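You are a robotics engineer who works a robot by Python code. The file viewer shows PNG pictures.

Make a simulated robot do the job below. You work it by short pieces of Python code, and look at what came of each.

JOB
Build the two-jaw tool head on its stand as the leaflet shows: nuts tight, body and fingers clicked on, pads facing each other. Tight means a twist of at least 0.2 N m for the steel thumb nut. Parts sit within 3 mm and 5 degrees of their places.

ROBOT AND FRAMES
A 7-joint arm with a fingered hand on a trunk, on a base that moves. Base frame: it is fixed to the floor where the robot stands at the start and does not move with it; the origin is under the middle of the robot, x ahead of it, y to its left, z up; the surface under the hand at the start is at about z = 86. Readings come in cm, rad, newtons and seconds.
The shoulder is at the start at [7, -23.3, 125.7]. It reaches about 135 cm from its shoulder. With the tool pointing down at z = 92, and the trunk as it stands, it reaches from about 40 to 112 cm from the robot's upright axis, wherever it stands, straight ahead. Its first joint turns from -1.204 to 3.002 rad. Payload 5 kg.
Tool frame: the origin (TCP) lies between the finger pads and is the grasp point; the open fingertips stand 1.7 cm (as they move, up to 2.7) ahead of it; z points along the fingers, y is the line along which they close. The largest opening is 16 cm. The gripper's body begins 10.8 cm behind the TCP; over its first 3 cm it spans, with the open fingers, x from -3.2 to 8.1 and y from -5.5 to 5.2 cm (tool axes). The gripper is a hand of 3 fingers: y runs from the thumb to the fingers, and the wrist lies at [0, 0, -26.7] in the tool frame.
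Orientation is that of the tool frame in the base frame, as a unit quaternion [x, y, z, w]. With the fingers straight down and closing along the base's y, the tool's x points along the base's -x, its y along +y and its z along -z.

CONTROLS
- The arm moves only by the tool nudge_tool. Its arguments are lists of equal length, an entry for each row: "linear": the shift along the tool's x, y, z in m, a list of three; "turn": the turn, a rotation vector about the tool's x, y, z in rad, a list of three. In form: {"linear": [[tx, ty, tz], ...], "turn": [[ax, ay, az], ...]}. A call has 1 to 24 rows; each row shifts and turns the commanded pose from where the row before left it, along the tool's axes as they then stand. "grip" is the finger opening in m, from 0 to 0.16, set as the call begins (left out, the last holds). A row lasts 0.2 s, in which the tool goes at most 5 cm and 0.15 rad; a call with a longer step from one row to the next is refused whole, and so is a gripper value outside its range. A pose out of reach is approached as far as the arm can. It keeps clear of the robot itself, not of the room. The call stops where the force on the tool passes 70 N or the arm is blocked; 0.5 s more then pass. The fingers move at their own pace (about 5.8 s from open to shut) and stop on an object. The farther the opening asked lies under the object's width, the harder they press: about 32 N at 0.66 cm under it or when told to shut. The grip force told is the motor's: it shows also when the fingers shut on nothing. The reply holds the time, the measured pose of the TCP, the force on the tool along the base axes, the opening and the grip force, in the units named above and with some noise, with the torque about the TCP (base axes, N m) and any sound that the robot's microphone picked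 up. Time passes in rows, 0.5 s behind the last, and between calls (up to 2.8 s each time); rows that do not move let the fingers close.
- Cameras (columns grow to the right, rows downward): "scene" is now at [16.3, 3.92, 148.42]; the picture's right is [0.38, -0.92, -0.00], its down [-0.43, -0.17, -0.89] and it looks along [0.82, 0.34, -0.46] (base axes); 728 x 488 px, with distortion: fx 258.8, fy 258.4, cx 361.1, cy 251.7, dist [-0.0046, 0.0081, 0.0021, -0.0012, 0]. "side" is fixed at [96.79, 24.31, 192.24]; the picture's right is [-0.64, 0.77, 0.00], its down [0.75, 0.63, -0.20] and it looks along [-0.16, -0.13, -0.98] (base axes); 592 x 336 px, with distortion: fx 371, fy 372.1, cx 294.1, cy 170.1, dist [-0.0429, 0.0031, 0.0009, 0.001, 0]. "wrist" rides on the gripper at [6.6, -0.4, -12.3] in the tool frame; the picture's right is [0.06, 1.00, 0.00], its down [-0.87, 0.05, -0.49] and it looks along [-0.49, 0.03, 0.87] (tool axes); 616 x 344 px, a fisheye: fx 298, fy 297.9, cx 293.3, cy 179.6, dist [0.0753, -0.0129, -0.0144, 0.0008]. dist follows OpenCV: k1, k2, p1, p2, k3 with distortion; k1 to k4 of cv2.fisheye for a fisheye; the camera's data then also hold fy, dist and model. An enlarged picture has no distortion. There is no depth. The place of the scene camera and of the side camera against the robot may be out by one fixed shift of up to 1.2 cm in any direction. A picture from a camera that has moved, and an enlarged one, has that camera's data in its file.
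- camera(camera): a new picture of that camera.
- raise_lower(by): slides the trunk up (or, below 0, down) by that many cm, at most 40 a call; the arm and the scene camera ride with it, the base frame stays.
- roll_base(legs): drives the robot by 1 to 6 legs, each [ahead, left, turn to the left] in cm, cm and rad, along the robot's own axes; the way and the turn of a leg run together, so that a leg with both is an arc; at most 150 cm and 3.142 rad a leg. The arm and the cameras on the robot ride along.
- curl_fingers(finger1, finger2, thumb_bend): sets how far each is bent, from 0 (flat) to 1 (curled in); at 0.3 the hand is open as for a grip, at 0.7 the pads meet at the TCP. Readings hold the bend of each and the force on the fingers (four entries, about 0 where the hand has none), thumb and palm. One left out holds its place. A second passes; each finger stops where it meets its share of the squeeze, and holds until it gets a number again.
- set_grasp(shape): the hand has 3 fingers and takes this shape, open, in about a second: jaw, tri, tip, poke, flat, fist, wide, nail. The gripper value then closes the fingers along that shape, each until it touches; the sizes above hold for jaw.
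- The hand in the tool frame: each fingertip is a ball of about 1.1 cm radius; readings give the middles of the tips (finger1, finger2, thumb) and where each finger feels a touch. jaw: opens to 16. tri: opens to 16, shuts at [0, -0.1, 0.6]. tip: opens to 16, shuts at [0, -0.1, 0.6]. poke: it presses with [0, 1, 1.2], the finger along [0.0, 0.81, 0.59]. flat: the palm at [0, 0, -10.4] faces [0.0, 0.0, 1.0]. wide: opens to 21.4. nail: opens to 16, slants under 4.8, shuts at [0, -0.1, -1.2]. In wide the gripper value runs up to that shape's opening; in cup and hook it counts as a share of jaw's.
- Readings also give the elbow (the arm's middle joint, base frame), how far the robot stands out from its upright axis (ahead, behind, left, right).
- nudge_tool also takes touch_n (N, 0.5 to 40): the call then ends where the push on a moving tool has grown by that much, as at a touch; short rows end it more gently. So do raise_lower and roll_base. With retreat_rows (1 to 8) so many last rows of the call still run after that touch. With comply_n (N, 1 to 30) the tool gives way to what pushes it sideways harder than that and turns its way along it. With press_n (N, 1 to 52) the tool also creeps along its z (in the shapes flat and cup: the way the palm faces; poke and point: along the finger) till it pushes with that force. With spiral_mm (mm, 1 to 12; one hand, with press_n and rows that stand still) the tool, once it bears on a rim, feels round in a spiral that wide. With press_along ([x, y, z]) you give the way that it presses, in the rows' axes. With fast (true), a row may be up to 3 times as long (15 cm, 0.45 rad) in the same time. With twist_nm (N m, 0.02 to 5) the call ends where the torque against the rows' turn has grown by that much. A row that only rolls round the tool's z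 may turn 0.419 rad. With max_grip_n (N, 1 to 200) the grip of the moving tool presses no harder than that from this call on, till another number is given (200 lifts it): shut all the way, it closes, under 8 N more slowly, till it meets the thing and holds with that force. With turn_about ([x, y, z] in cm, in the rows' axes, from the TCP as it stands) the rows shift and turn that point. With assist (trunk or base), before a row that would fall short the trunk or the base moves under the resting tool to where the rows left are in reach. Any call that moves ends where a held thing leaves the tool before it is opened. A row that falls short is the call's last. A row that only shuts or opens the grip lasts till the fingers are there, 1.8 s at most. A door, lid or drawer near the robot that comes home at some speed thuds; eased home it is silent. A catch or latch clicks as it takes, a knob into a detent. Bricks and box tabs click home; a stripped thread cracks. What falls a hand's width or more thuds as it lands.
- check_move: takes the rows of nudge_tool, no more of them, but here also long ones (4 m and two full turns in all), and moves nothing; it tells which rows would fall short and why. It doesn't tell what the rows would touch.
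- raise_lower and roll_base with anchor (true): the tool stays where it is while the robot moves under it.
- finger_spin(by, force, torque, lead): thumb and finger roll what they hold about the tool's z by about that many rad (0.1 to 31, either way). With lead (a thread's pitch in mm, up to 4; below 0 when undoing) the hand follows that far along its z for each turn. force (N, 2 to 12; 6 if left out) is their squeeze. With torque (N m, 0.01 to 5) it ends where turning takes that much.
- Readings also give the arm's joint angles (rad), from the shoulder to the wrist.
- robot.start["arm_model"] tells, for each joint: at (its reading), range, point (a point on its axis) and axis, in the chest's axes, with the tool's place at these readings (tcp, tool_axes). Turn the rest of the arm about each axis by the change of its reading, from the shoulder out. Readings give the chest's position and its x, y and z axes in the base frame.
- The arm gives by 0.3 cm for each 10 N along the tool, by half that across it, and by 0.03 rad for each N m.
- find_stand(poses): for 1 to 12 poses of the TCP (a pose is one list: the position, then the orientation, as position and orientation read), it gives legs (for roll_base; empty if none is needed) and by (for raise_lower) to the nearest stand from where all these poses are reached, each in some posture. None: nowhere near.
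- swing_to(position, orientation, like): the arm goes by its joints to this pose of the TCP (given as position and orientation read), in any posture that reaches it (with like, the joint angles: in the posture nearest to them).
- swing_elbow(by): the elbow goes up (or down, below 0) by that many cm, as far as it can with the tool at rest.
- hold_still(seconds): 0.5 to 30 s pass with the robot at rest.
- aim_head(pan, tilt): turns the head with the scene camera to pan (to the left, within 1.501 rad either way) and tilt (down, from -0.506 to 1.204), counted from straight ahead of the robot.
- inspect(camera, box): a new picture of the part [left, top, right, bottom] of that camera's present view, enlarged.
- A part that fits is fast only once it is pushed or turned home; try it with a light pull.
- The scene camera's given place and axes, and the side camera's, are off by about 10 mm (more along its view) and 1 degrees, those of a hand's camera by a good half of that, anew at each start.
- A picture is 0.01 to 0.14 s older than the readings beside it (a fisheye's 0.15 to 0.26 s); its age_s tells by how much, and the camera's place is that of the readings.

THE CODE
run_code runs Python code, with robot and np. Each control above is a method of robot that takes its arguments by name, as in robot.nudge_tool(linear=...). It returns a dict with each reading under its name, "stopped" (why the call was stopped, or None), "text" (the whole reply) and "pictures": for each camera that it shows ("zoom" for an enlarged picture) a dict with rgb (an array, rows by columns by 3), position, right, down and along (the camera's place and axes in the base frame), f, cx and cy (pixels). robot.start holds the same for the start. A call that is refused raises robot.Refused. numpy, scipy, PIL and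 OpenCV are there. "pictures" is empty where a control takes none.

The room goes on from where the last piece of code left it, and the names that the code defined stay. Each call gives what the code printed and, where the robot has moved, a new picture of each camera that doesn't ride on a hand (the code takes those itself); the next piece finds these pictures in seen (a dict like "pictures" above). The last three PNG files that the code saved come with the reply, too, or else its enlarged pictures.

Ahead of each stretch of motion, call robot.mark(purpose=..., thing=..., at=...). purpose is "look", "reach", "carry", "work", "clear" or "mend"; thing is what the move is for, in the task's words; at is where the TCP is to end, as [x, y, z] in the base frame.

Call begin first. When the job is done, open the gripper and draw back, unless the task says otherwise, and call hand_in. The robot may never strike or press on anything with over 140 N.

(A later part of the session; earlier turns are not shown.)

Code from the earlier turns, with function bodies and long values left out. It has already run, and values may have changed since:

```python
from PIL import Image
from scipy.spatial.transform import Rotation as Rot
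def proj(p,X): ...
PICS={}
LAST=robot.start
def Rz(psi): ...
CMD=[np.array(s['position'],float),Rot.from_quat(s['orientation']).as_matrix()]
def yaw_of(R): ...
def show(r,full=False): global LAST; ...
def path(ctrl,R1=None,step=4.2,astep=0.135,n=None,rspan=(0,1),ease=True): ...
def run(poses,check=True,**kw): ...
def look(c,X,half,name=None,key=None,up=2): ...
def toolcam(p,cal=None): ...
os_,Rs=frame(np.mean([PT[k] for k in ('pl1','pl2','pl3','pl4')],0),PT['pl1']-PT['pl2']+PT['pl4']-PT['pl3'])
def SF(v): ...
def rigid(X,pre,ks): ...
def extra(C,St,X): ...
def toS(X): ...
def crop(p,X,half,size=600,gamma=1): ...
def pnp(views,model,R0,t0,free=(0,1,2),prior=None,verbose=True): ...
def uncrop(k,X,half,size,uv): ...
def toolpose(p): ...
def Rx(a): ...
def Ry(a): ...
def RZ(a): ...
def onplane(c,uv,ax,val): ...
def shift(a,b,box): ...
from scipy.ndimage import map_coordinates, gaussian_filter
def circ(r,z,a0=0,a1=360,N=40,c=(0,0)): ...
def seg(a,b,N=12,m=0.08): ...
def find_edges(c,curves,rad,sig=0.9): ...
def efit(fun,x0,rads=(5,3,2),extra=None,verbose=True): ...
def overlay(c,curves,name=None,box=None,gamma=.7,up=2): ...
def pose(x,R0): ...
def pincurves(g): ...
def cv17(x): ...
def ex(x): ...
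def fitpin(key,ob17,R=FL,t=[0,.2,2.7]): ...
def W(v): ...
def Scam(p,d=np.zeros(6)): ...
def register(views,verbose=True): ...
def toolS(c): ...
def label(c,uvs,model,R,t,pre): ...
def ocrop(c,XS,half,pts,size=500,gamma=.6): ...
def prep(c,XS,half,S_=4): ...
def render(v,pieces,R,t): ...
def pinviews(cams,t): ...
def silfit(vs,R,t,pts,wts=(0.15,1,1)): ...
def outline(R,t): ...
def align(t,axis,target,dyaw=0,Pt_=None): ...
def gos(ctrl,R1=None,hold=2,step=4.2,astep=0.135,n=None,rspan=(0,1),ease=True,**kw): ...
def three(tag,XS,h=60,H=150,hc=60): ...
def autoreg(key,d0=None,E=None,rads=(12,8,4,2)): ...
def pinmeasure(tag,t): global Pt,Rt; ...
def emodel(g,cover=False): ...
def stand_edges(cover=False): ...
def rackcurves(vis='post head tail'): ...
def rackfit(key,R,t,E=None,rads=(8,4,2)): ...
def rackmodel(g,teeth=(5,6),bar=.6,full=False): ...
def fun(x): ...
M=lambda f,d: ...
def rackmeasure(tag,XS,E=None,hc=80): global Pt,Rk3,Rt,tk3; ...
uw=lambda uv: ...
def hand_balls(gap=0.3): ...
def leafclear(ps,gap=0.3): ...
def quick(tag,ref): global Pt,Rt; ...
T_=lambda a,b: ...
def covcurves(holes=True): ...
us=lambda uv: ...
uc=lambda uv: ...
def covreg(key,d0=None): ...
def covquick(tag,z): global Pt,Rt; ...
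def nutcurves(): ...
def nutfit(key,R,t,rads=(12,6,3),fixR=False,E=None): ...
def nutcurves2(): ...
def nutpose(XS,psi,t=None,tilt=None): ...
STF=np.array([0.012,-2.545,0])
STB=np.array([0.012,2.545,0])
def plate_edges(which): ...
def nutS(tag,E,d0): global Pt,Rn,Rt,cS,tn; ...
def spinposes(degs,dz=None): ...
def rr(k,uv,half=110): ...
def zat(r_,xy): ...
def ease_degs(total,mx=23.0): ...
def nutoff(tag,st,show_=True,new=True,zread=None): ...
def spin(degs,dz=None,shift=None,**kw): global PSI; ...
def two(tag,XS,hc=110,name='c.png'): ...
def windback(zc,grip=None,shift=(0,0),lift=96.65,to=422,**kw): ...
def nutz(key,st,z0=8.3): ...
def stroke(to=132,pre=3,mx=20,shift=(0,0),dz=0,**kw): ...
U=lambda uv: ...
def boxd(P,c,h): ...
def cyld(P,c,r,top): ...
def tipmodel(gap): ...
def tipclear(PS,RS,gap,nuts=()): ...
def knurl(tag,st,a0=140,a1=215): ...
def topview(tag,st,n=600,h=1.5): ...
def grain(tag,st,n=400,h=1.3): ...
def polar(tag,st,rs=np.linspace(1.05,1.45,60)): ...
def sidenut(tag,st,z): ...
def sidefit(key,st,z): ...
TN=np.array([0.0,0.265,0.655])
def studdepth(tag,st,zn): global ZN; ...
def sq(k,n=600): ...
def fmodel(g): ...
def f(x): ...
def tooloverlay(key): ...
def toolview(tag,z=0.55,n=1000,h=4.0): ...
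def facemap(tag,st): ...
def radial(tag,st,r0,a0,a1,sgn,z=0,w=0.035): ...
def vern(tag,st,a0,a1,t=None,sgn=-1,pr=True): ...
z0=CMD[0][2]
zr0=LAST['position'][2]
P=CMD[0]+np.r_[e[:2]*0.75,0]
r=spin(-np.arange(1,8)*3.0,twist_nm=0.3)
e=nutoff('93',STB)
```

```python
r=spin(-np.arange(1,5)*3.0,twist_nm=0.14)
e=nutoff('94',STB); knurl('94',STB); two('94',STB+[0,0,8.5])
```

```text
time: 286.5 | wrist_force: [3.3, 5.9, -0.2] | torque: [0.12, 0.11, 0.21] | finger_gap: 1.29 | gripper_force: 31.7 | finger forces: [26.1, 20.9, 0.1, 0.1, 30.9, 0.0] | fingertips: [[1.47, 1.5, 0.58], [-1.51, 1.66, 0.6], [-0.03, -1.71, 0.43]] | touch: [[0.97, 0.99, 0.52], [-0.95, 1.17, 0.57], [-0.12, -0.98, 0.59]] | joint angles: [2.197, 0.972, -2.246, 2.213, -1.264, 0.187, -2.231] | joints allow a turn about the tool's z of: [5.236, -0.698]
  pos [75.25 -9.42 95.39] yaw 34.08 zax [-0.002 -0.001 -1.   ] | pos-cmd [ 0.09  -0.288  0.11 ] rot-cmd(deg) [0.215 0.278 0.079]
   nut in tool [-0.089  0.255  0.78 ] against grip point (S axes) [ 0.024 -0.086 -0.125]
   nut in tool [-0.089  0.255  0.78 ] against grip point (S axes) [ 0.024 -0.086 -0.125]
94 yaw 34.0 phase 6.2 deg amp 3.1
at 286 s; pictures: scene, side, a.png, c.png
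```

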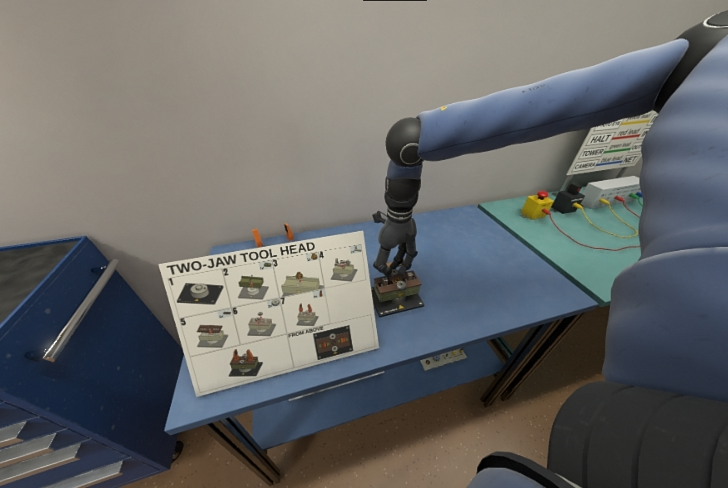

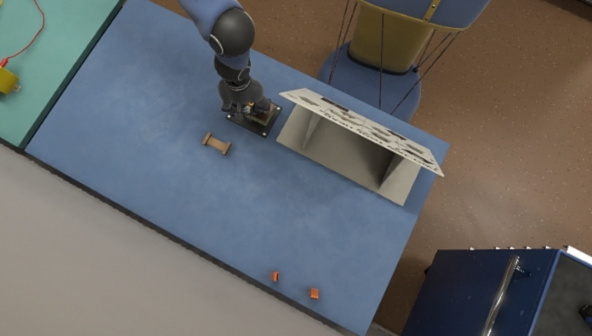

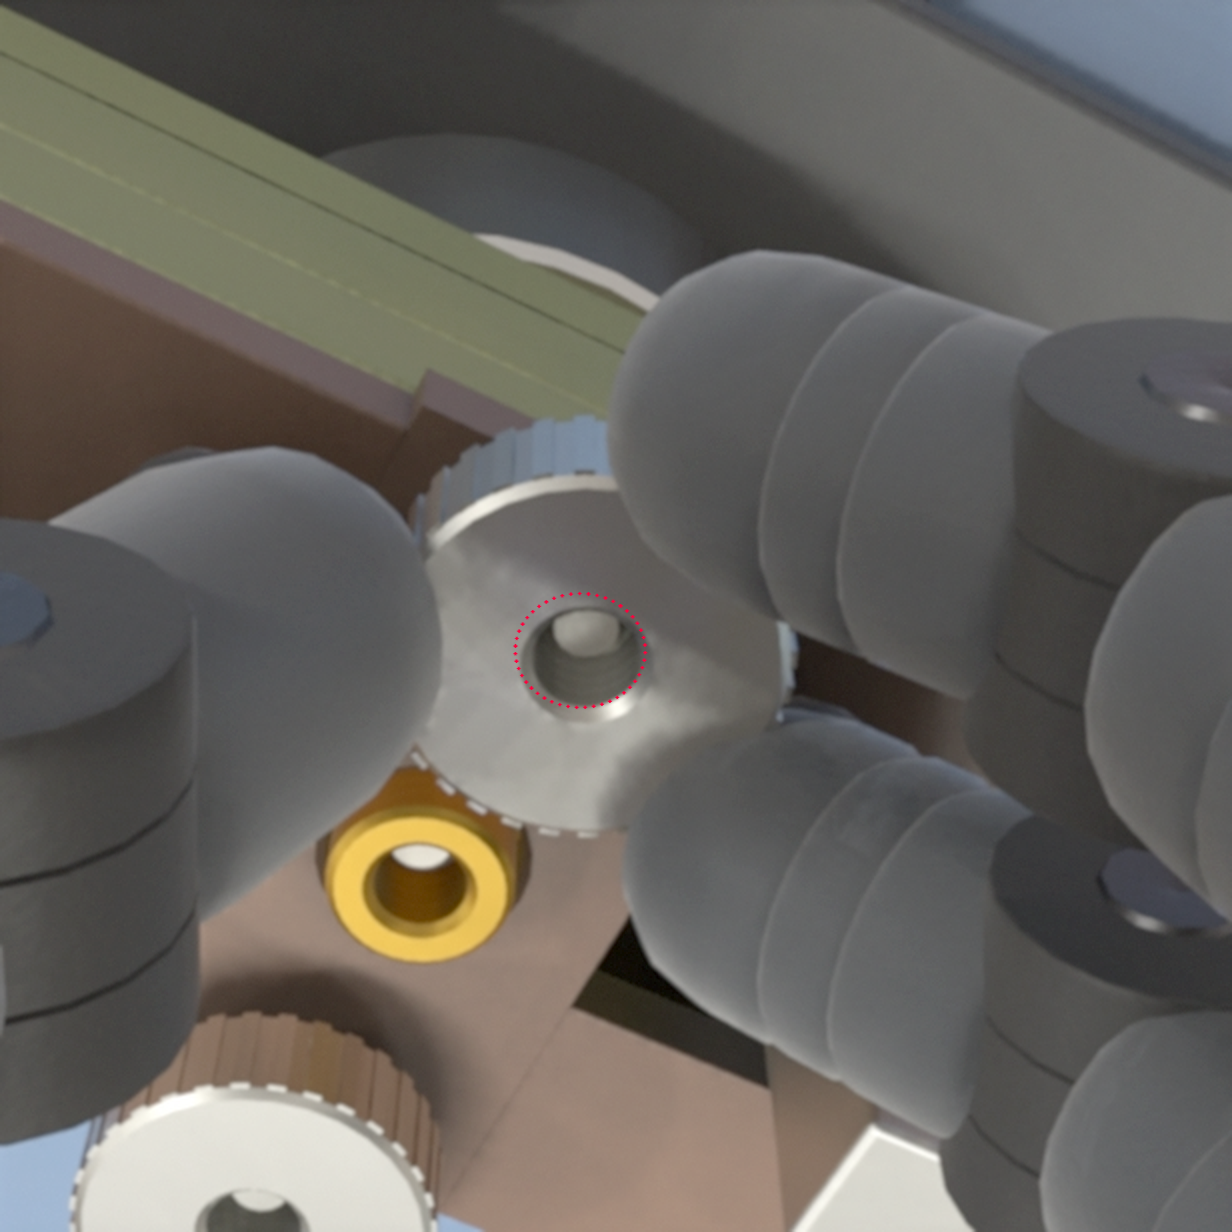

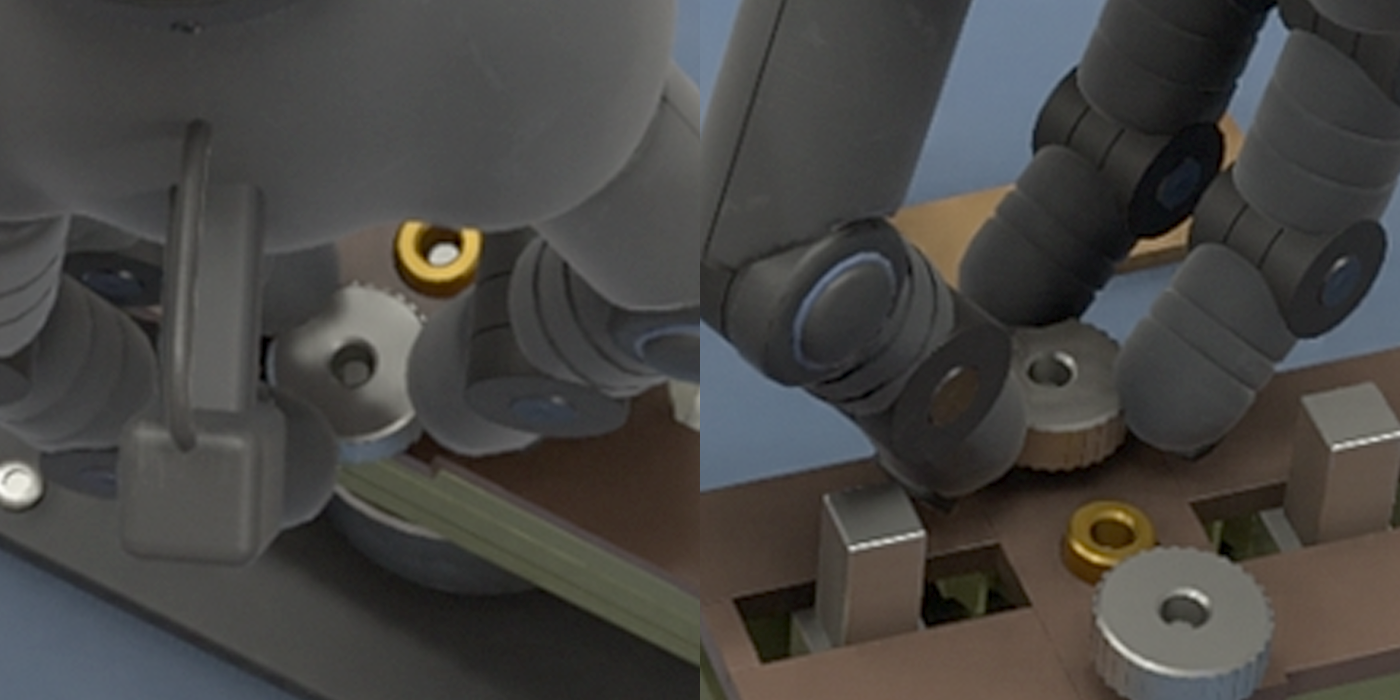

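```python
def ribphase(key,t,a0,a1,cc=None):
    p=PICS[key]; Pw,Rw=toolpose(p); c=toolcam(p); y=yaw_of(Rw)
    a=np.radians(y+np.linspace(a0,a1,400)); X=t+np.c_[1.275*np.cos(a),1.275*np.sin(a),np.full(400,-0.06)]@Rw
    g=map_coordinates(np.asarray(p['rgb']).astype(float)[...,2 if cc is None else cc],proj(c,X)[:,::-1].T,order=1); g=(g-gaussian_filter(g,40))*np.hanning(400)
    z=(g*np.exp(1j*32*a)).sum(); return round(np.degrees(np.angle(z))/32%11.25,2),round(abs(z)/100,1)
p=look('wrist',np.array(LAST['position'])+CMD[1]@[0,0.25,0.9],70,None,'w95'); print(p.get('age_s'),PICS['w94'].get('age_s'),PICS['w93'].get('age_s'))
for k in ('w94','w95'):
    t=onplane(toolcam(PICS[k]),(587,663),2,0.68); print(k,t,ribphase(k,t,140,190))
def sidephase(key,st,a0,a1):
    c=Scam(PICS[key]); a=np.radians(np.linspace(a0,a1,400)); X=np.c_[st[0]+0.02+1.275*np.cos(a),st[1]+0.005+1.275*np.sin(a),np.full(400,7.9)]
    g=map_coordinates(np.asarray(c['rgb']).astype(float).mean(2),proj(c,X)[:,::-1].T,order=1); g=(g-gaussian_filter(g,30))*np.hanning(400)
    z=(g*np.exp(1j*32*(a+np.radians(281.9)))).sum(); return round(np.degrees(np.angle(z))/32%11.25,2),round(abs(z)/100,1)
def scenephase(key,st,a0,a1):
    c=Scam(PICS[key]); a=np.radians(np.linspace(a0,a1,400)); o=[]
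    for z_ in (7.02,7.08):
        X=np.c_[st[0]+0.03+1.28*np.cos(a),st[1]+1.28*np.sin(a),np.full(400,z_)]
        g=map_coordinates(np.asarray(c['rgb']).astype(float).mean(2),proj(c,X)[:,::-1].T,order=1); g=(g-gaussian_filter(g,30))*np.hanning(400)
        z=(g*np.exp(1j*32*(a+np.radians(281.9)))).sum(); o+=[round(np.degrees(np.angle(z))/32%11.25,2),round(abs(z)/100,1)]
    return o
two('95',STB+[0,0,8.5])
for k in ('c82','c93','c94','c95'): print(k,scenephase(k,STB,235,290))
for k in ('s65','s78','s80','s82'): print(k,'front',sidephase(k,STF,60,200))
for k in ('s84','s86','s88','s90','s94','s95'): print(k,'back',sidephase(k,STB,260,320))
Image.fromarray(np.hstack([crop(PICS[k],W(STB+[0,0,7.5]),32,450,.6) for k in ('c93','c94','c95')])).save('b.png')
```

```text
0.188 0.188 0.19
w94 [-0.116  0.3    0.68 ] (np.float64(4.38), np.float64(43.2))
w95 [-0.116  0.3    0.68 ] (np.float64(4.37), np.float64(40.3))
c82 [np.float64(7.66), np.float64(0.1), np.float64(5.85), np.float64(0.2)]
c93 [np.float64(9.63), np.float64(1.5), np.float64(10.75), np.float64(2.2)]
c94 [np.float64(6.74), np.float64(0.2), np.float64(3.21), np.float64(0.1)]
c95 [np.float64(10.06), np.float64(0.2), np.float64(10.68), np.float64(0.2)]
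s65 front (np.float64(6.83), np.float64(11.4))
s78 front (np.float64(5.25), np.float64(14.9))
s80 front (np.float64(5.35), np.float64(14.3))
s82 front (np.float64(5.26), np.float64(15.3))
s84 back (np.float64(5.69), np.float64(0.6))
s86 back (np.float64(0.3), np.float64(20.5))
s88 back (np.float64(0.25), np.float64(2.7))
s90 back (np.float64(0.29), np.float64(20.0))
s94 back (np.float64(6.56), np.float64(8.9))
s95 back (np.float64(6.53), np.float64(8.8))
at 286 s; pictures: c.png, b.png
```

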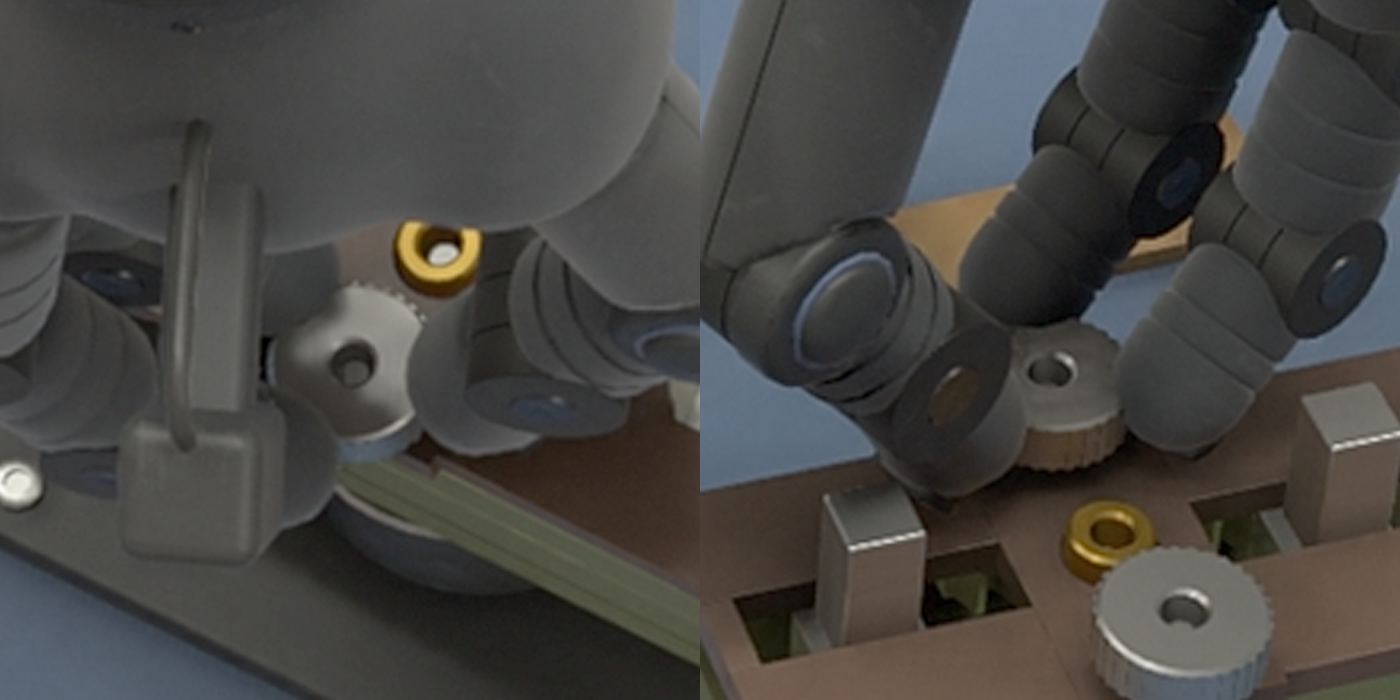

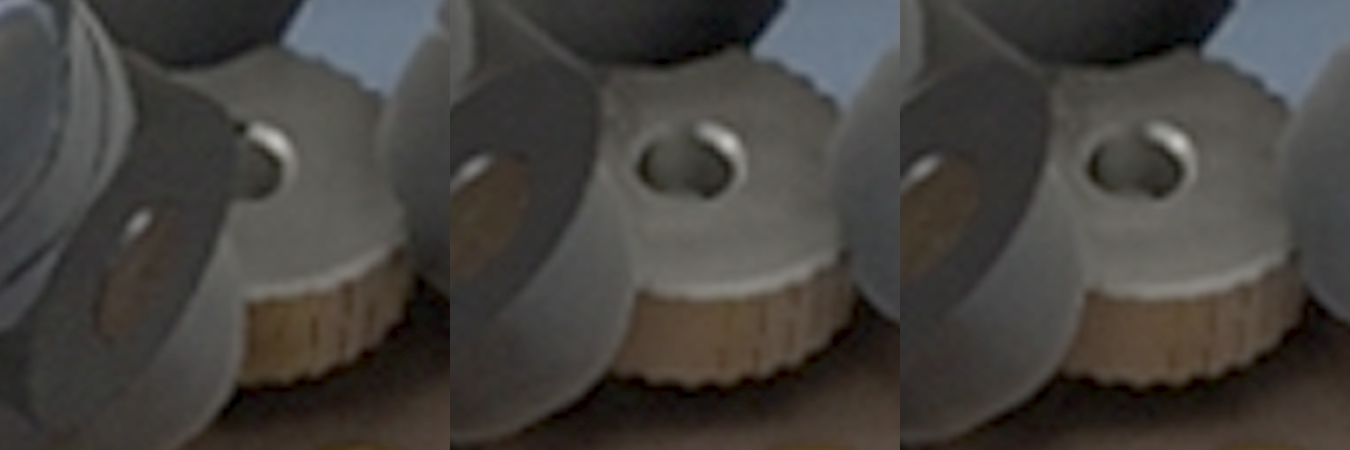

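```python
sy=CMD[1]@np.array([-0.05,-0.25,0]); sy[2]=0
r=spin([0,0,-2.5,-5,-7.5,-7.5],None,[sy*0.6]+[sy]*5,twist_nm=0.2)
r2=robot.hold_still(seconds=0.5); show(r2)
two('96',STB+[0,0,8.5]); print(sidephase('s96',STB,260,320))
p=look('wrist',np.array(LAST['position'])+CMD[1]@[0,0.25,0.9],70,'a.png','w96')
```

```text
time: 287.8 | wrist_force: [9.4, 1.3, 0.3] | torque: [0.02, 0.03, 0.35] | finger_gap: 1.32 | gripper_force: 32.0 | finger forces: [29.6, 22.0, 0.0, 0.0, 27.2, 0.0] | fingertips: [[1.47, 1.5, 0.58], [-1.44, 1.86, 0.62], [0.02, -1.49, 0.26]] | touch: [[0.89, 1.07, 0.6], [-0.95, 1.35, 0.64], [0.05, -0.72, 0.62]] | joint angles: [2.204, 0.963, -2.251, 2.218, -1.258, 0.183, -2.091] | joints allow a turn about the tool's z of: [5.061, -0.873]
  pos [75.35 -9.09 95.37] yaw 26.49 zax [ 0.003 -0.003 -1.   ] | pos-cmd [ 0.341 -0.155  0.09 ] rot-cmd(deg) [ 0.072 -0.03  -0.012]
time: 288.3 | wrist_force: [9.4, 1.2, 0.2] | mean force: [9.68, 0.17, 0.03] | torque: [0.07, 0.02, 0.36] | finger_gap: 1.32 | gripper_force: 31.7 | finger forces: [29.6, 22.2, 0.0, 0.1, 27.0, 0.1] | fingertips: [[1.47, 1.5, 0.58], [-1.44, 1.86, 0.62], [0.02, -1.49, 0.26]] | touch: [[0.99, 1.01, 0.62], [-1.04, 1.41, 0.68], [0.03, -0.77, 0.6]] | joint angles: [2.204, 0.963, -2.251, 2.218, -1.258, 0.182, -2.091]
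  pos [75.35 -9.09 95.37] yaw 26.49 zax [ 0.003 -0.003 -1.   ] | pos-cmd [ 0.341 -0.155  0.09 ] rot-cmd(deg) [ 0.072 -0.03  -0.012]
(np.float64(4.8), np.float64(6.8))
at 288 s; pictures: scene, side, c.png, a.png
```

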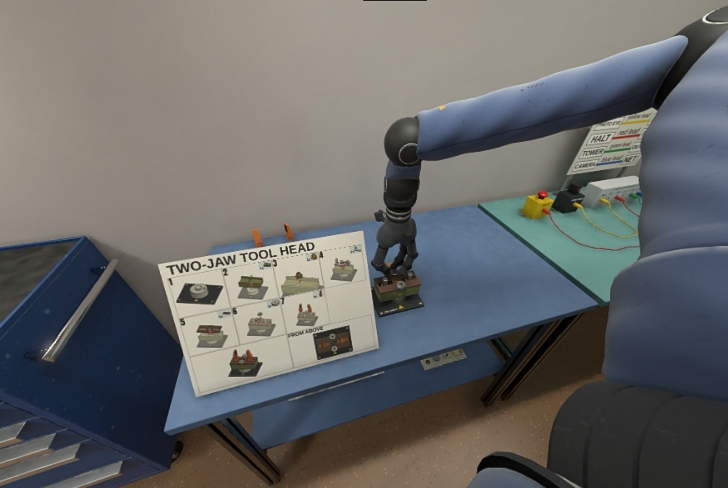

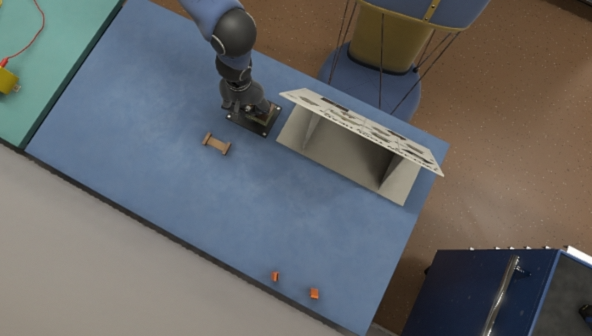

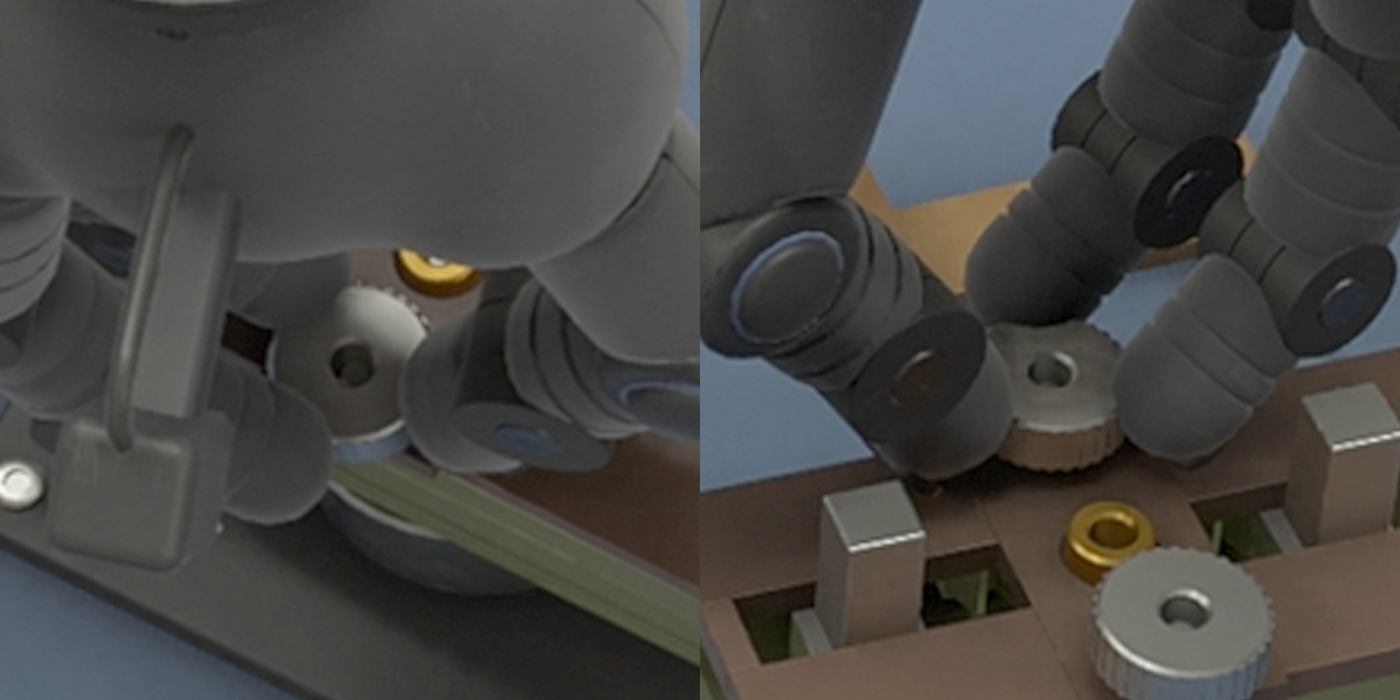

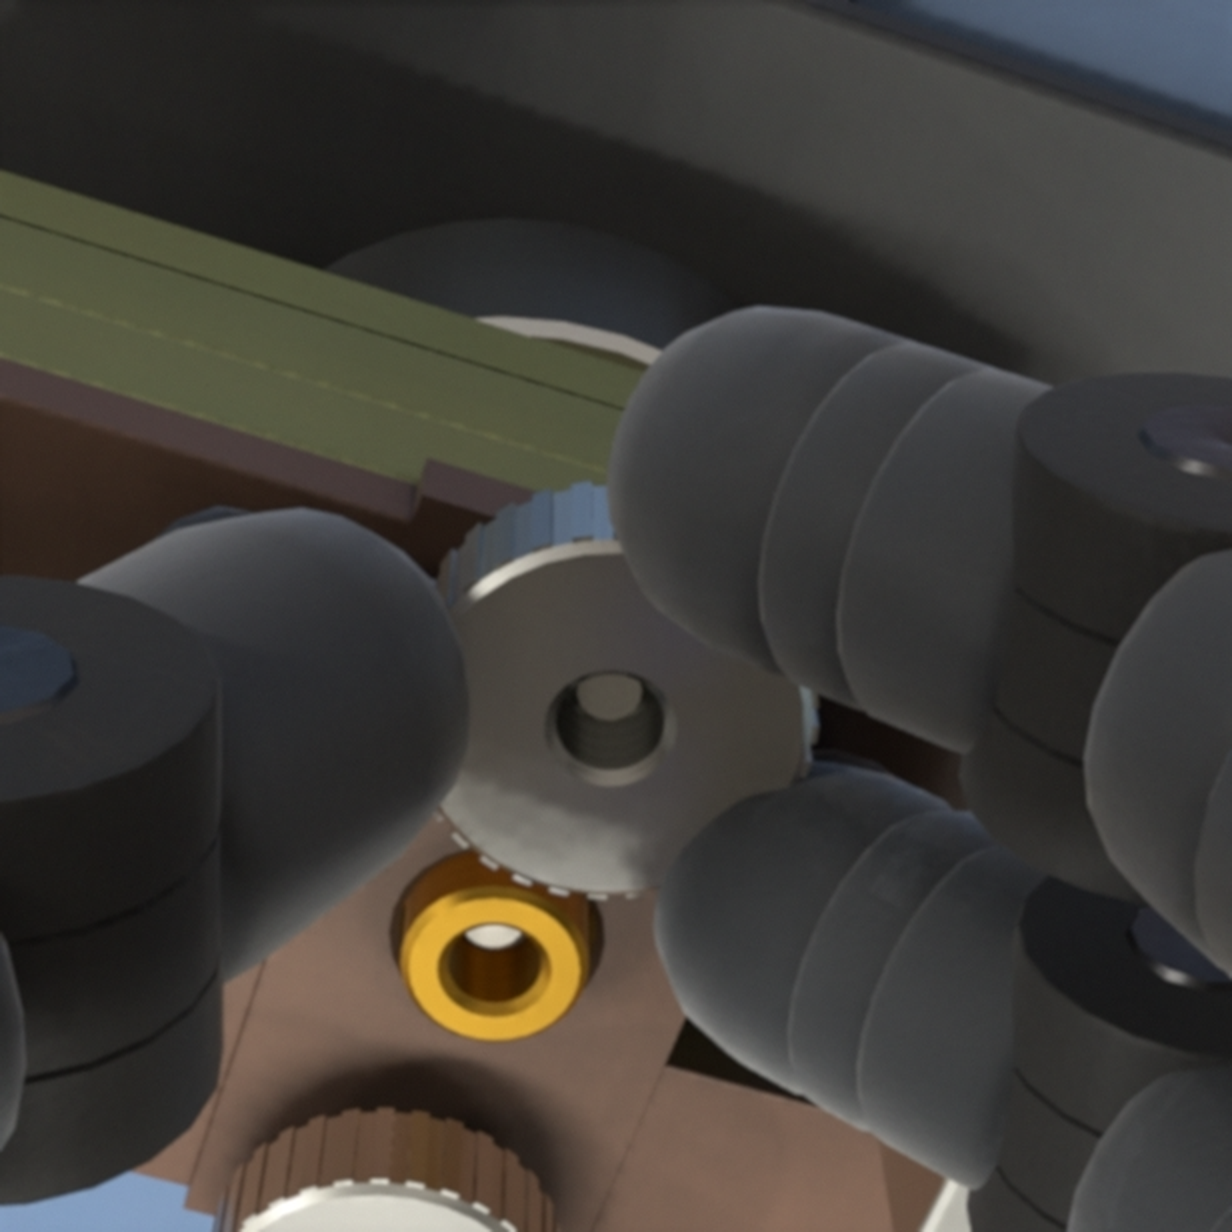

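```python
f_=np.array(LAST['mean force'])/50; f_[2]=0; P0=CMD[0].copy()
r=run([(P0+f_*k+[0,0,0.1],CMD[1]) for k in (0.4,0.8,1,1,1)],grip=0.0225)
assert max(r['finger forces'])<2
robot.mark(purpose='work',thing='first thumb nut',at=W(STF+[0,0,8.5]).tolist())
off=np.array(LAST['position'])-CMD[0]; R0=Rz(247)@Rx(-0.3); P=np.array([70.64,-10.87,96.1])-np.r_[0.05,-0.22,0]
ps=path([CMD[0]+[0,0,2.6],CMD[0]+[0,0,3.0]+SF([0,-1,0]),P+[0,0,2.4]+SF([0,1,0]),P+[0,0,1.6],P],R0,step=1.5,astep=0.147,rspan=(0.1,0.97))
for p_,R_ in ps:
    o=tipclear(toS(p_)+[0,0,0.05],Rs.T@R_,2.2,[STF]); o2=tipclear(toS(p_)+[0,0,0.05],Rs.T@R_,2.2,[STB]); print(np.round(toS(p_),1),round(yaw_of(R_)),'%.2f %.2f'%(min(o.values()),min(o2.values())),end=' | ')
print(leafclear(ps,2.2),len(ps))
r=run(ps+[ps[-1]]*2,grip=0.021); PSI=247; ZN=94.61
e=nutoff('97',STF); knurl('97',STF); two('97',STF+[0,0,8.5]); print(sidephase('s97',STB,260,320),sidephase('s97',STF,60,200))
```

```text
time: 289.3 | wrist_force: [0.9, 0.0, 1.0] | mean force: [1.4, 0.2, 0.13] | torque: [0.01, 0.0, -0.01] | finger_gap: 2.18 | gripper_force: 0.1 | finger forces: [1.1, 0.0, 0.0, 0.0, 0.0, 0.0] | fingertips: [[1.51, 1.93, 0.59], [-1.45, 2.33, 0.75], [-0.02, -1.97, 0.35]] | touch: [[0.76, 1.26, 0.67], -, -] | joint angles: [2.204, 0.965, -2.251, 2.217, -1.26, 0.183, -2.089] | joints allow a turn about the tool's z of: [5.061, -0.873]
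  pos [75.2  -9.27 95.37] yaw 26.24 zax [ 0.005 -0.003 -1.   ] | pos-cmd [-0.003 -0.338 -0.01 ] rot-cmd(deg) [ 0.098 -0.142 -0.261]
[-0.7  2.4  9.3] 27 0.10 -0.06 | [-0.7  2.4  9.9] 21 0.51 0.32 | [-0.7  2.3 10.3] 13 0.97 0.56 | [-0.7  2.2 10.8] 5 1.47 0.99 | [-0.7  2.1 11.2] 356 1.60 1.44 | [-0.7  1.7 11.5] 348 1.68 1.77 | [-0.7  1.3 11.6] 339 1.77 1.82 | [-0.6  0.8 11.7] 331 1.74 1.74 | [-0.5  0.3 11.7] 323 1.76 1.76 | [-0.4 -0.1 11.7] 314 1.84 1.84 | [-0.3 -0.6 11.7] 306 1.89 2.11 | [-0.1 -1.  11.7] 298 1.86 2.08 | [-0.1 -1.5 11.6] 289 1.77 2.00 | [-0.  -1.9 11.4] 281 1.65 1.85 | [-0.  -2.2 11.1] 272 1.42 1.57 | [-0.  -2.4 10.6] 264 1.17 1.24 | [-0.  -2.4 10.1] 256 0.94 1.08 | [-0.  -2.5  9.8] 249 0.63 0.92 | [-0.  -2.5  9.4] 247 0.36 0.73 | 3.2838050800447522 19
time: 293.7 | wrist_force: [-0.6, 0.1, -0.7] | mean force: [-0.03, -0.16, -0.16] | torque: [-0.01, -0.01, 0.01] | finger_gap: 2.02 | gripper_force: 0.1 | finger forces: [0.0, 0.1, 0.0, 0.0, 0.1, 0.0] | fingertips: [[1.49, 2.07, 0.68], [-1.6, 2.16, 0.72], [0.0, -2.24, 0.5]] | joint angles: [2.201, 1.04, -2.192, 2.323, -1.319, 0.185, 0.391] | joints allow a turn about the tool's z of: [2.618, -3.316]
  pos [ 70.56 -10.98  96.02] yaw 246.84 zax [-0.011  0.005 -1.   ] | pos-cmd [-0.03 -0.33 -0.08] rot-cmd(deg) [ 0.17   0.327 -0.16 ]
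   nut in tool [-0.064  0.11   1.411] against grip point (S axes) [ 0.032  0.159 -0.757]
   nut in tool [-0.064  0.11   1.411] against grip point (S axes) [ 0.032  0.159 -0.757]
97 yaw 246.9 phase 6.0 deg amp 32.8
(np.float64(6.99), np.float64(3.8)) (np.float64(5.17), np.float64(11.8))
at 294 s; pictures: scene, side, a.png, c.png
```

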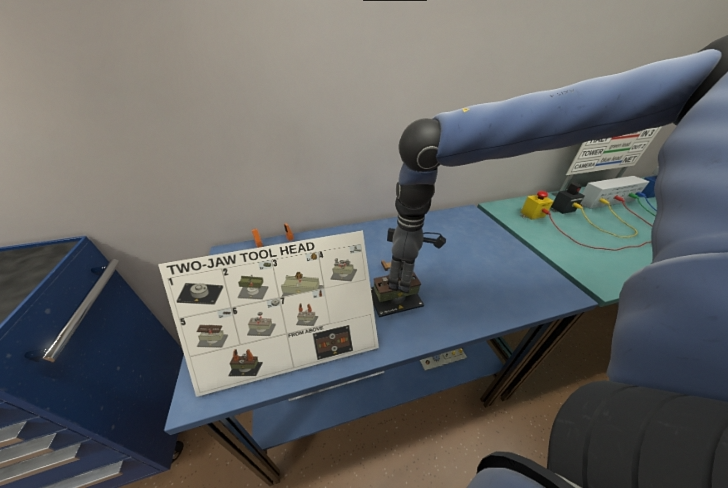

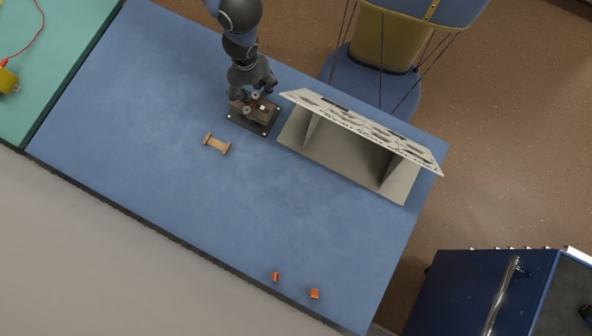

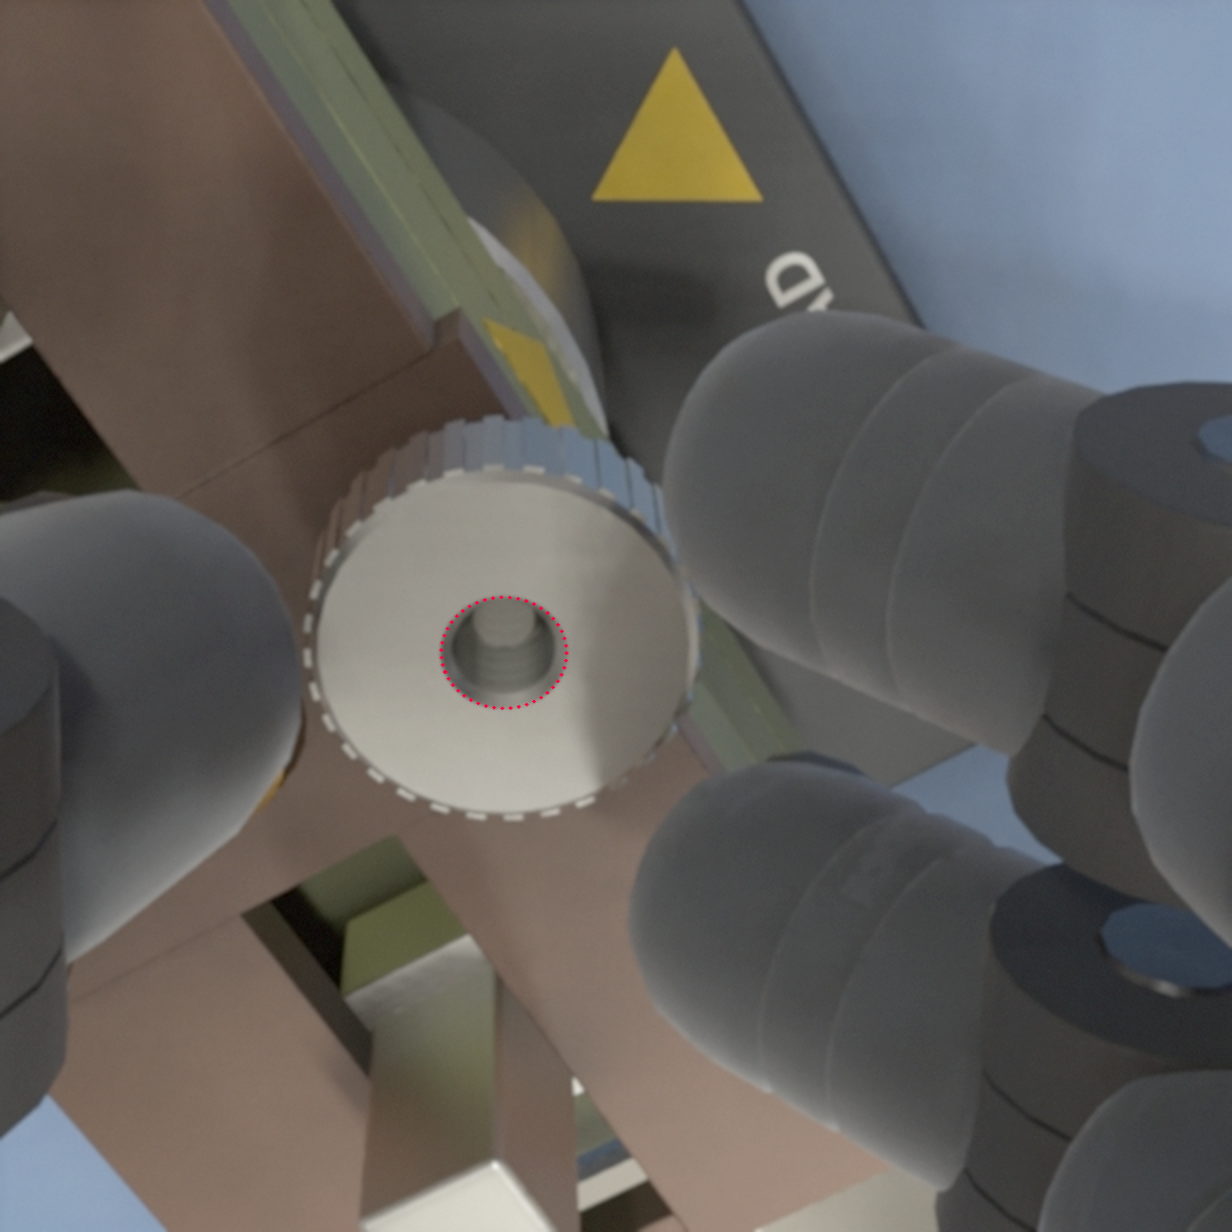

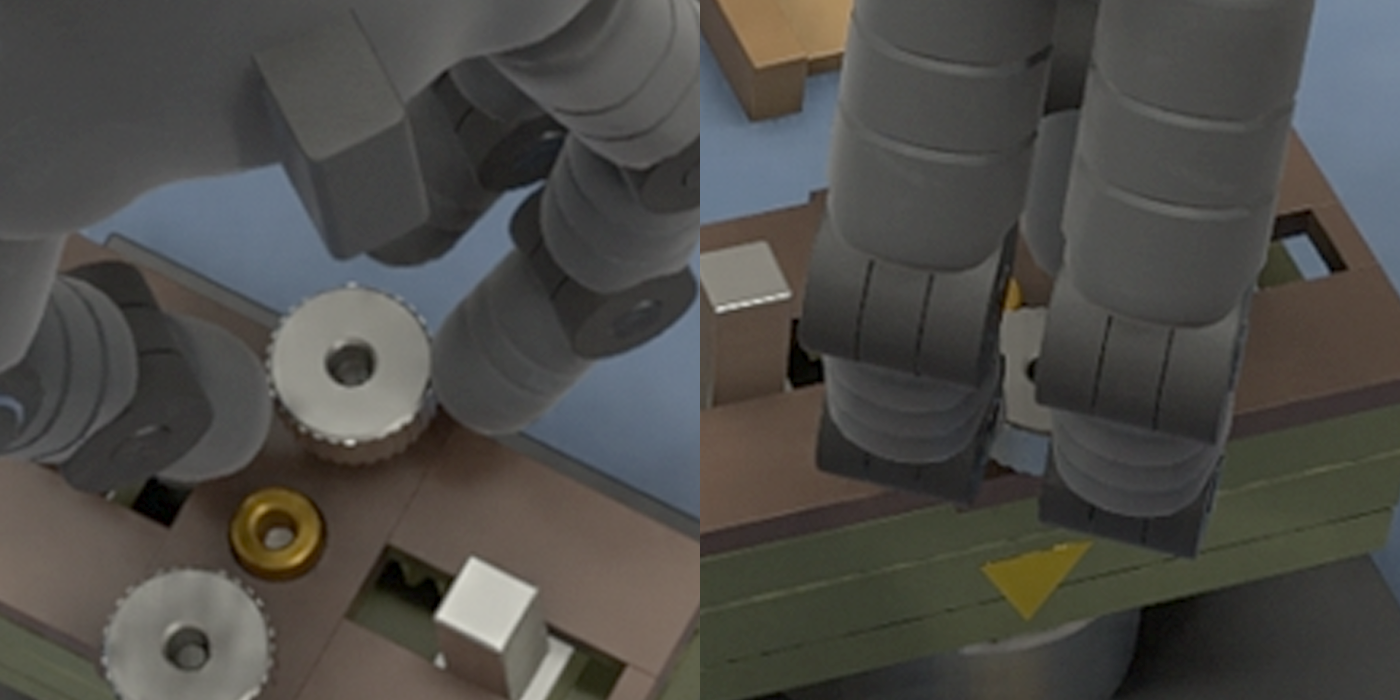

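```python
robot.mark(purpose='work',thing='first thumb nut',at=[70.62,-10.9,95.25])
z0=CMD[0][2]; zr0=LAST['position'][2]; P=CMD[0]+np.r_[e[:2]*0.5,0]
r=run([(P+[0,0,-h],CMD[1]) for h in (0.25,0.5,0.62,0.7,0.78,0.86,0.94)],touch_n=2)
zr=LAST['position'][2]; CMD[0][2]=z0+(zr-zr0); print(zr)
if r['stopped'] and zr<95.35:
    P=CMD[0]+[0,0,0.05]
    r=run([(P,CMD[1])]*8,grip=0)
    print(r['finger forces'],r['fingertips'])
```

```text
time: 295.9 | wrist_force: [0.2, -0.7, 1.9] | torque: [-0.06, -0.06, 0.0] | finger_gap: 2.12 | gripper_force: 0.0 | finger forces: [0.0, 0.2, 0.0, 0.0, 1.7, 0.0] | fingertips: [[1.49, 2.07, 0.68], [-1.49, 2.14, 0.5], [0.0, -2.23, 0.43]] | touch: [-, -, [-0.55, -2.43, 1.89]] | joint angles: [2.185, 1.04, -2.194, 2.32, -1.312, 0.168, 0.387] | joints allow a turn about the tool's z of: [2.618, -3.316] | stopped in row 7: the force on the tool changed by as much as was asked; the commanded pose now lies on the row's line, as far along as the tool got
  pos [ 70.69 -10.96  95.19] yaw 247.00 zax [-0.011  0.005 -1.   ] | pos-cmd [ 0.019 -0.311  0.03 ] rot-cmd(deg) [ 0.171  0.327 -0.001]
95.19
time: 298.0 | wrist_force: [2.1, -2.8, 0.0] | mean force: [1.63, -2.78, -0.26] | torque: [-0.01, 0.01, 0.01] | finger_gap: 1.48 | gripper_force: 31.6 | finger forces: [16.7, 16.9, 0.0, 0.0, 28.3, 0.0] | fingertips: [[1.46, 1.43, 0.5], [-1.52, 1.78, 0.62], [0.03, -1.69, 0.38]] | touch: [[0.91, 1.09, 0.57], [-0.92, 1.34, 0.55], [-0.17, -0.86, 0.48]] | joint angles: [2.183, 1.04, -2.192, 2.321, -1.312, 0.168, 0.389] | joints allow a turn about the tool's z of: [2.618, -3.316]
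  pos [ 70.66 -10.99  95.15] yaw 247.00 zax [-0.011  0.005 -1.   ] | pos-cmd [-0.011 -0.341 -0.17 ] rot-cmd(deg) [ 0.171  0.327 -0.001]
[16.7, 16.9, 0.0, 0.0, 28.3, 0.0] [[1.46, 1.43, 0.5], [-1.52, 1.78, 0.62], [0.03, -1.69, 0.38]]
at 298 s; pictures: scene, side
```

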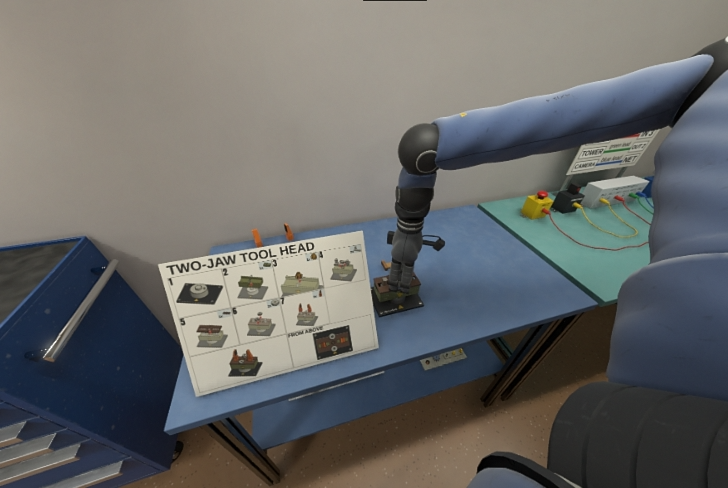

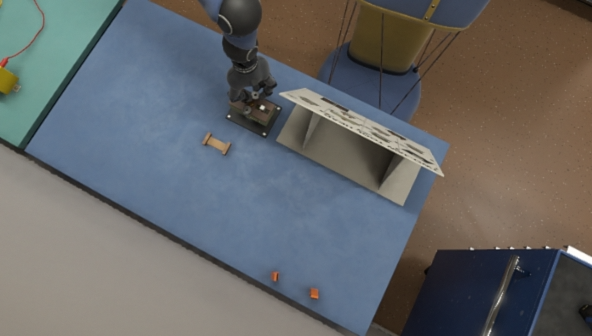

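```python
TN_old=TN.copy(); TN=np.array([-0.06,0.33,0.655])
degs=-3.0*np.arange(1,14)
f=np.clip((np.arange(1,14)-1)/9,0,1)
sh=np.array([ (RZ(a)@CMD[1])@np.array([-0.05,-0.25,0])*k for a,k in zip(degs,f)]); sh[:,2]=0
r=spin(degs,shift=sh,twist_nm=0.33)
def nuttq(r):
    R=Rot.from_quat(r['orientation']).as_matrix(); F=np.array(r.get('mean force') or r['wrist_force']); T=np.array(r['torque'])
    return T[2]-np.cross(R@TN/100,F)[2]
print(PSI,'torque on nut',nuttq(r))
```

```text
time: 303.4 | wrist_force: [-5.6, -1.4, 3.3] | torque: [-0.1, -0.01, 0.17] | finger_gap: 1.11 | gripper_force: 32.0 | finger forces: [25.2, 19.9, 0.1, 0.1, 44.5, 0.0] | fingertips: [[1.48, 1.08, 0.52], [-1.48, 1.68, 0.37], [0.03, -0.75, 0.02]] | touch: [[0.92, 0.71, 1.51], [-1.04, 1.3, 1.32], [-0.09, -0.84, 1.32]] | joint angles: [2.178, 1.045, -2.169, 2.328, -1.335, 0.173, 1.056] | joints allow a turn about the tool's z of: [1.92, -4.014] | stopped in row 13: the torque grew by the amount asked; the commanded pose is now the measured one
  pos [ 70.29 -11.12  95.83] yaw 209.07 zax [-0.004 -0.001 -1.   ] | pos-cmd [-0.363 -0.136  0.51 ] rot-cmd(deg) [-0.319  0.079  1.074]
209.0731297793101 torque on nut 0.1507062677182362
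at 303 s; pictures: scene, side
```

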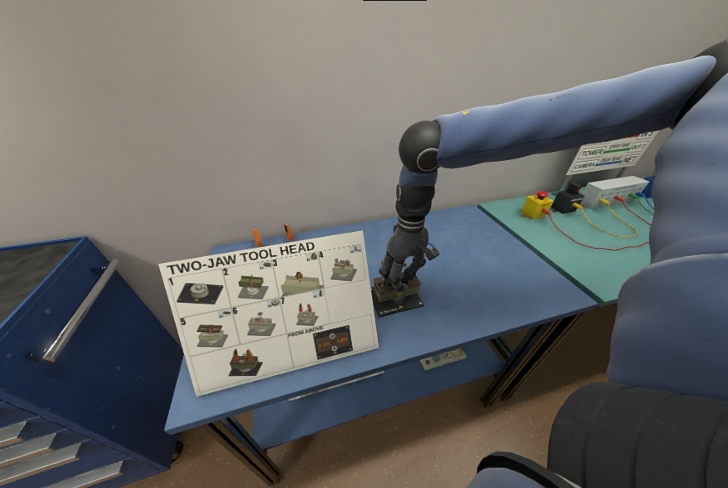

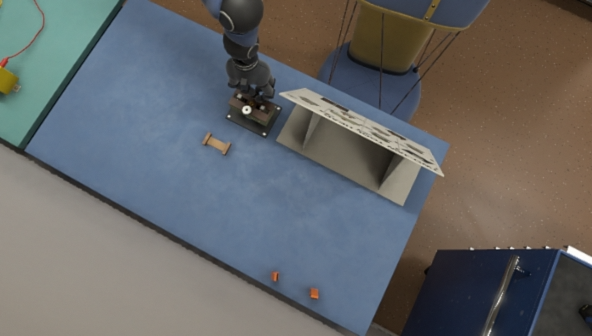

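```python
robot.mark(purpose='clear',thing='first thumb nut',at=[70.5,-11.0,97.6])
PS,RS=toS(CMD[0]),Rs.T@CMD[1]
print({k:round(v,2) for k,v in tipclear(PS,RS,2.2).items()})
F=np.array(LAST['wrist_force']); P=CMD[0]+np.r_[F[:2]/100,0.05]
r=run([(P,CMD[1])]*5,grip=0.0225)
print(r['finger forces'])
```

```text
{'Tpost': np.float64(0.55), 'Thub': np.float64(2.08), 'Tz': np.float64(7.44), 'F1post': np.float64(3.7), 'F1hub': np.float64(3.61), 'F1z': np.float64(7.2), 'F2post': np.float64(0.72), 'F2hub': np.float64(1.67), 'F2z': np.float64(7.18)}
time: 305.6 | wrist_force: [0.6, 0.2, -0.2] | mean force: [-0.08, 0.15, 0.18] | torque: [0.01, 0.0, -0.02] | finger_gap: 2.21 | gripper_force: 0.0 | finger forces: [0.1, 0.1, 0.0, 0.0, 0.0, 0.1] | fingertips: [[1.44, 2.26, 0.66], [-1.4, 2.16, 0.7], [-0.01, -2.39, 0.61]] | joint angles: [2.18, 1.047, -2.168, 2.33, -1.337, 0.171, 1.061] | joints allow a turn about the tool's z of: [1.92, -4.014]
  pos [ 70.28 -11.16  95.84] yaw 208.71 zax [-0.003 -0.005 -1.   ] | pos-cmd [ 0.046 -0.026 -0.04 ] rot-cmd(deg) [-0.222 -0.058 -0.361]
[0.1, 0.1, 0.0, 0.0, 0.0, 0.1]
at 306 s; pictures: scene, side
```

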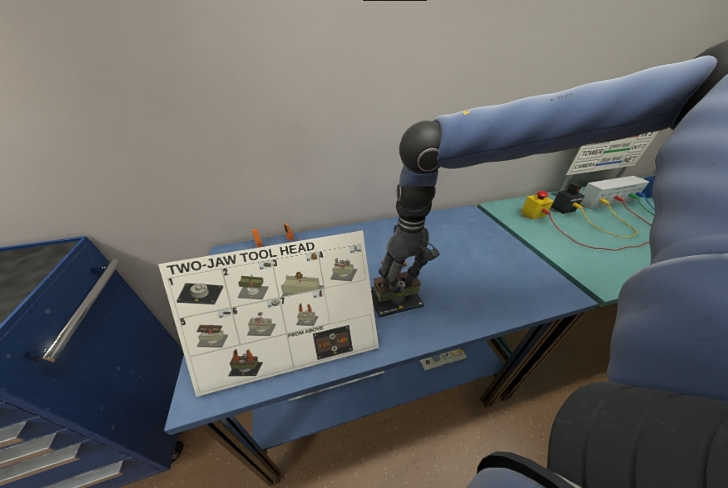

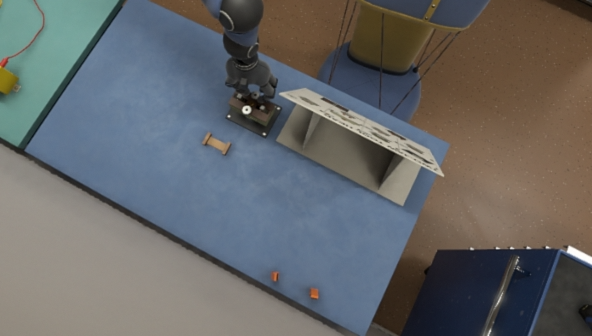

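```python
TN=TN_old.copy()
e=nutoff('110',STF)
knurl('110',STF)
knurl('110',STF,150,225)
knurl('110',STF,-30,30)
two('110',[0,0,7])
for a in ((60,200),(160,250),(20,130),(230,330)): print('front',a,sidephase('s110',STF,*a))
for a in ((260,320),(0,180),(60,240),(200,380)): print('back',a,sidephase('s110',STB,*a))
print([k for k in PICS if k.startswith('s9') or k.startswith('s10') or k.startswith('w9') or k.startswith('w10')])
```

```text
nut in tool [-0.339  0.354  1.229] against grip point (S axes) [-0.183  0.297 -0.575]
   nut in tool [-0.339  0.354  1.229] against grip point (S axes) [-0.183  0.297 -0.575]
110 yaw 208.8 phase 9.8 deg amp 44.4
   nut in tool [-0.339  0.354  1.229] against grip point (S axes) [-0.183  0.297 -0.575]
110 yaw 208.8 phase 9.8 deg amp 42.4
   nut in tool [-0.339  0.354  1.229] against grip point (S axes) [-0.183  0.297 -0.575]
110 yaw 208.8 phase 7.3 deg amp 1.1
front (60, 200) (np.float64(9.69), np.float64(2.7))
front (160, 250) (np.float64(10.02), np.float64(2.9))
front (20, 130) (np.float64(8.35), np.float64(3.4))
front (230, 330) (np.float64(0.82), np.float64(5.0))
back (260, 320) (np.float64(5.7), np.float64(8.9))
back (0, 180) (np.float64(4.27), np.float64(38.4))
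back (60, 240) (np.float64(4.65), np.float64(29.0))
back (200, 380) (np.float64(5.69), np.float64(15.3))
['w9pinion', 'w10pinion', 'w90', 's90', 'w91', 'w92', 'w93', 's93', 'w94', 's94', 'w95', 's95', 's96', 'w96', 'w97', 's97']
at 306 s; pictures: a.png, c.png
```

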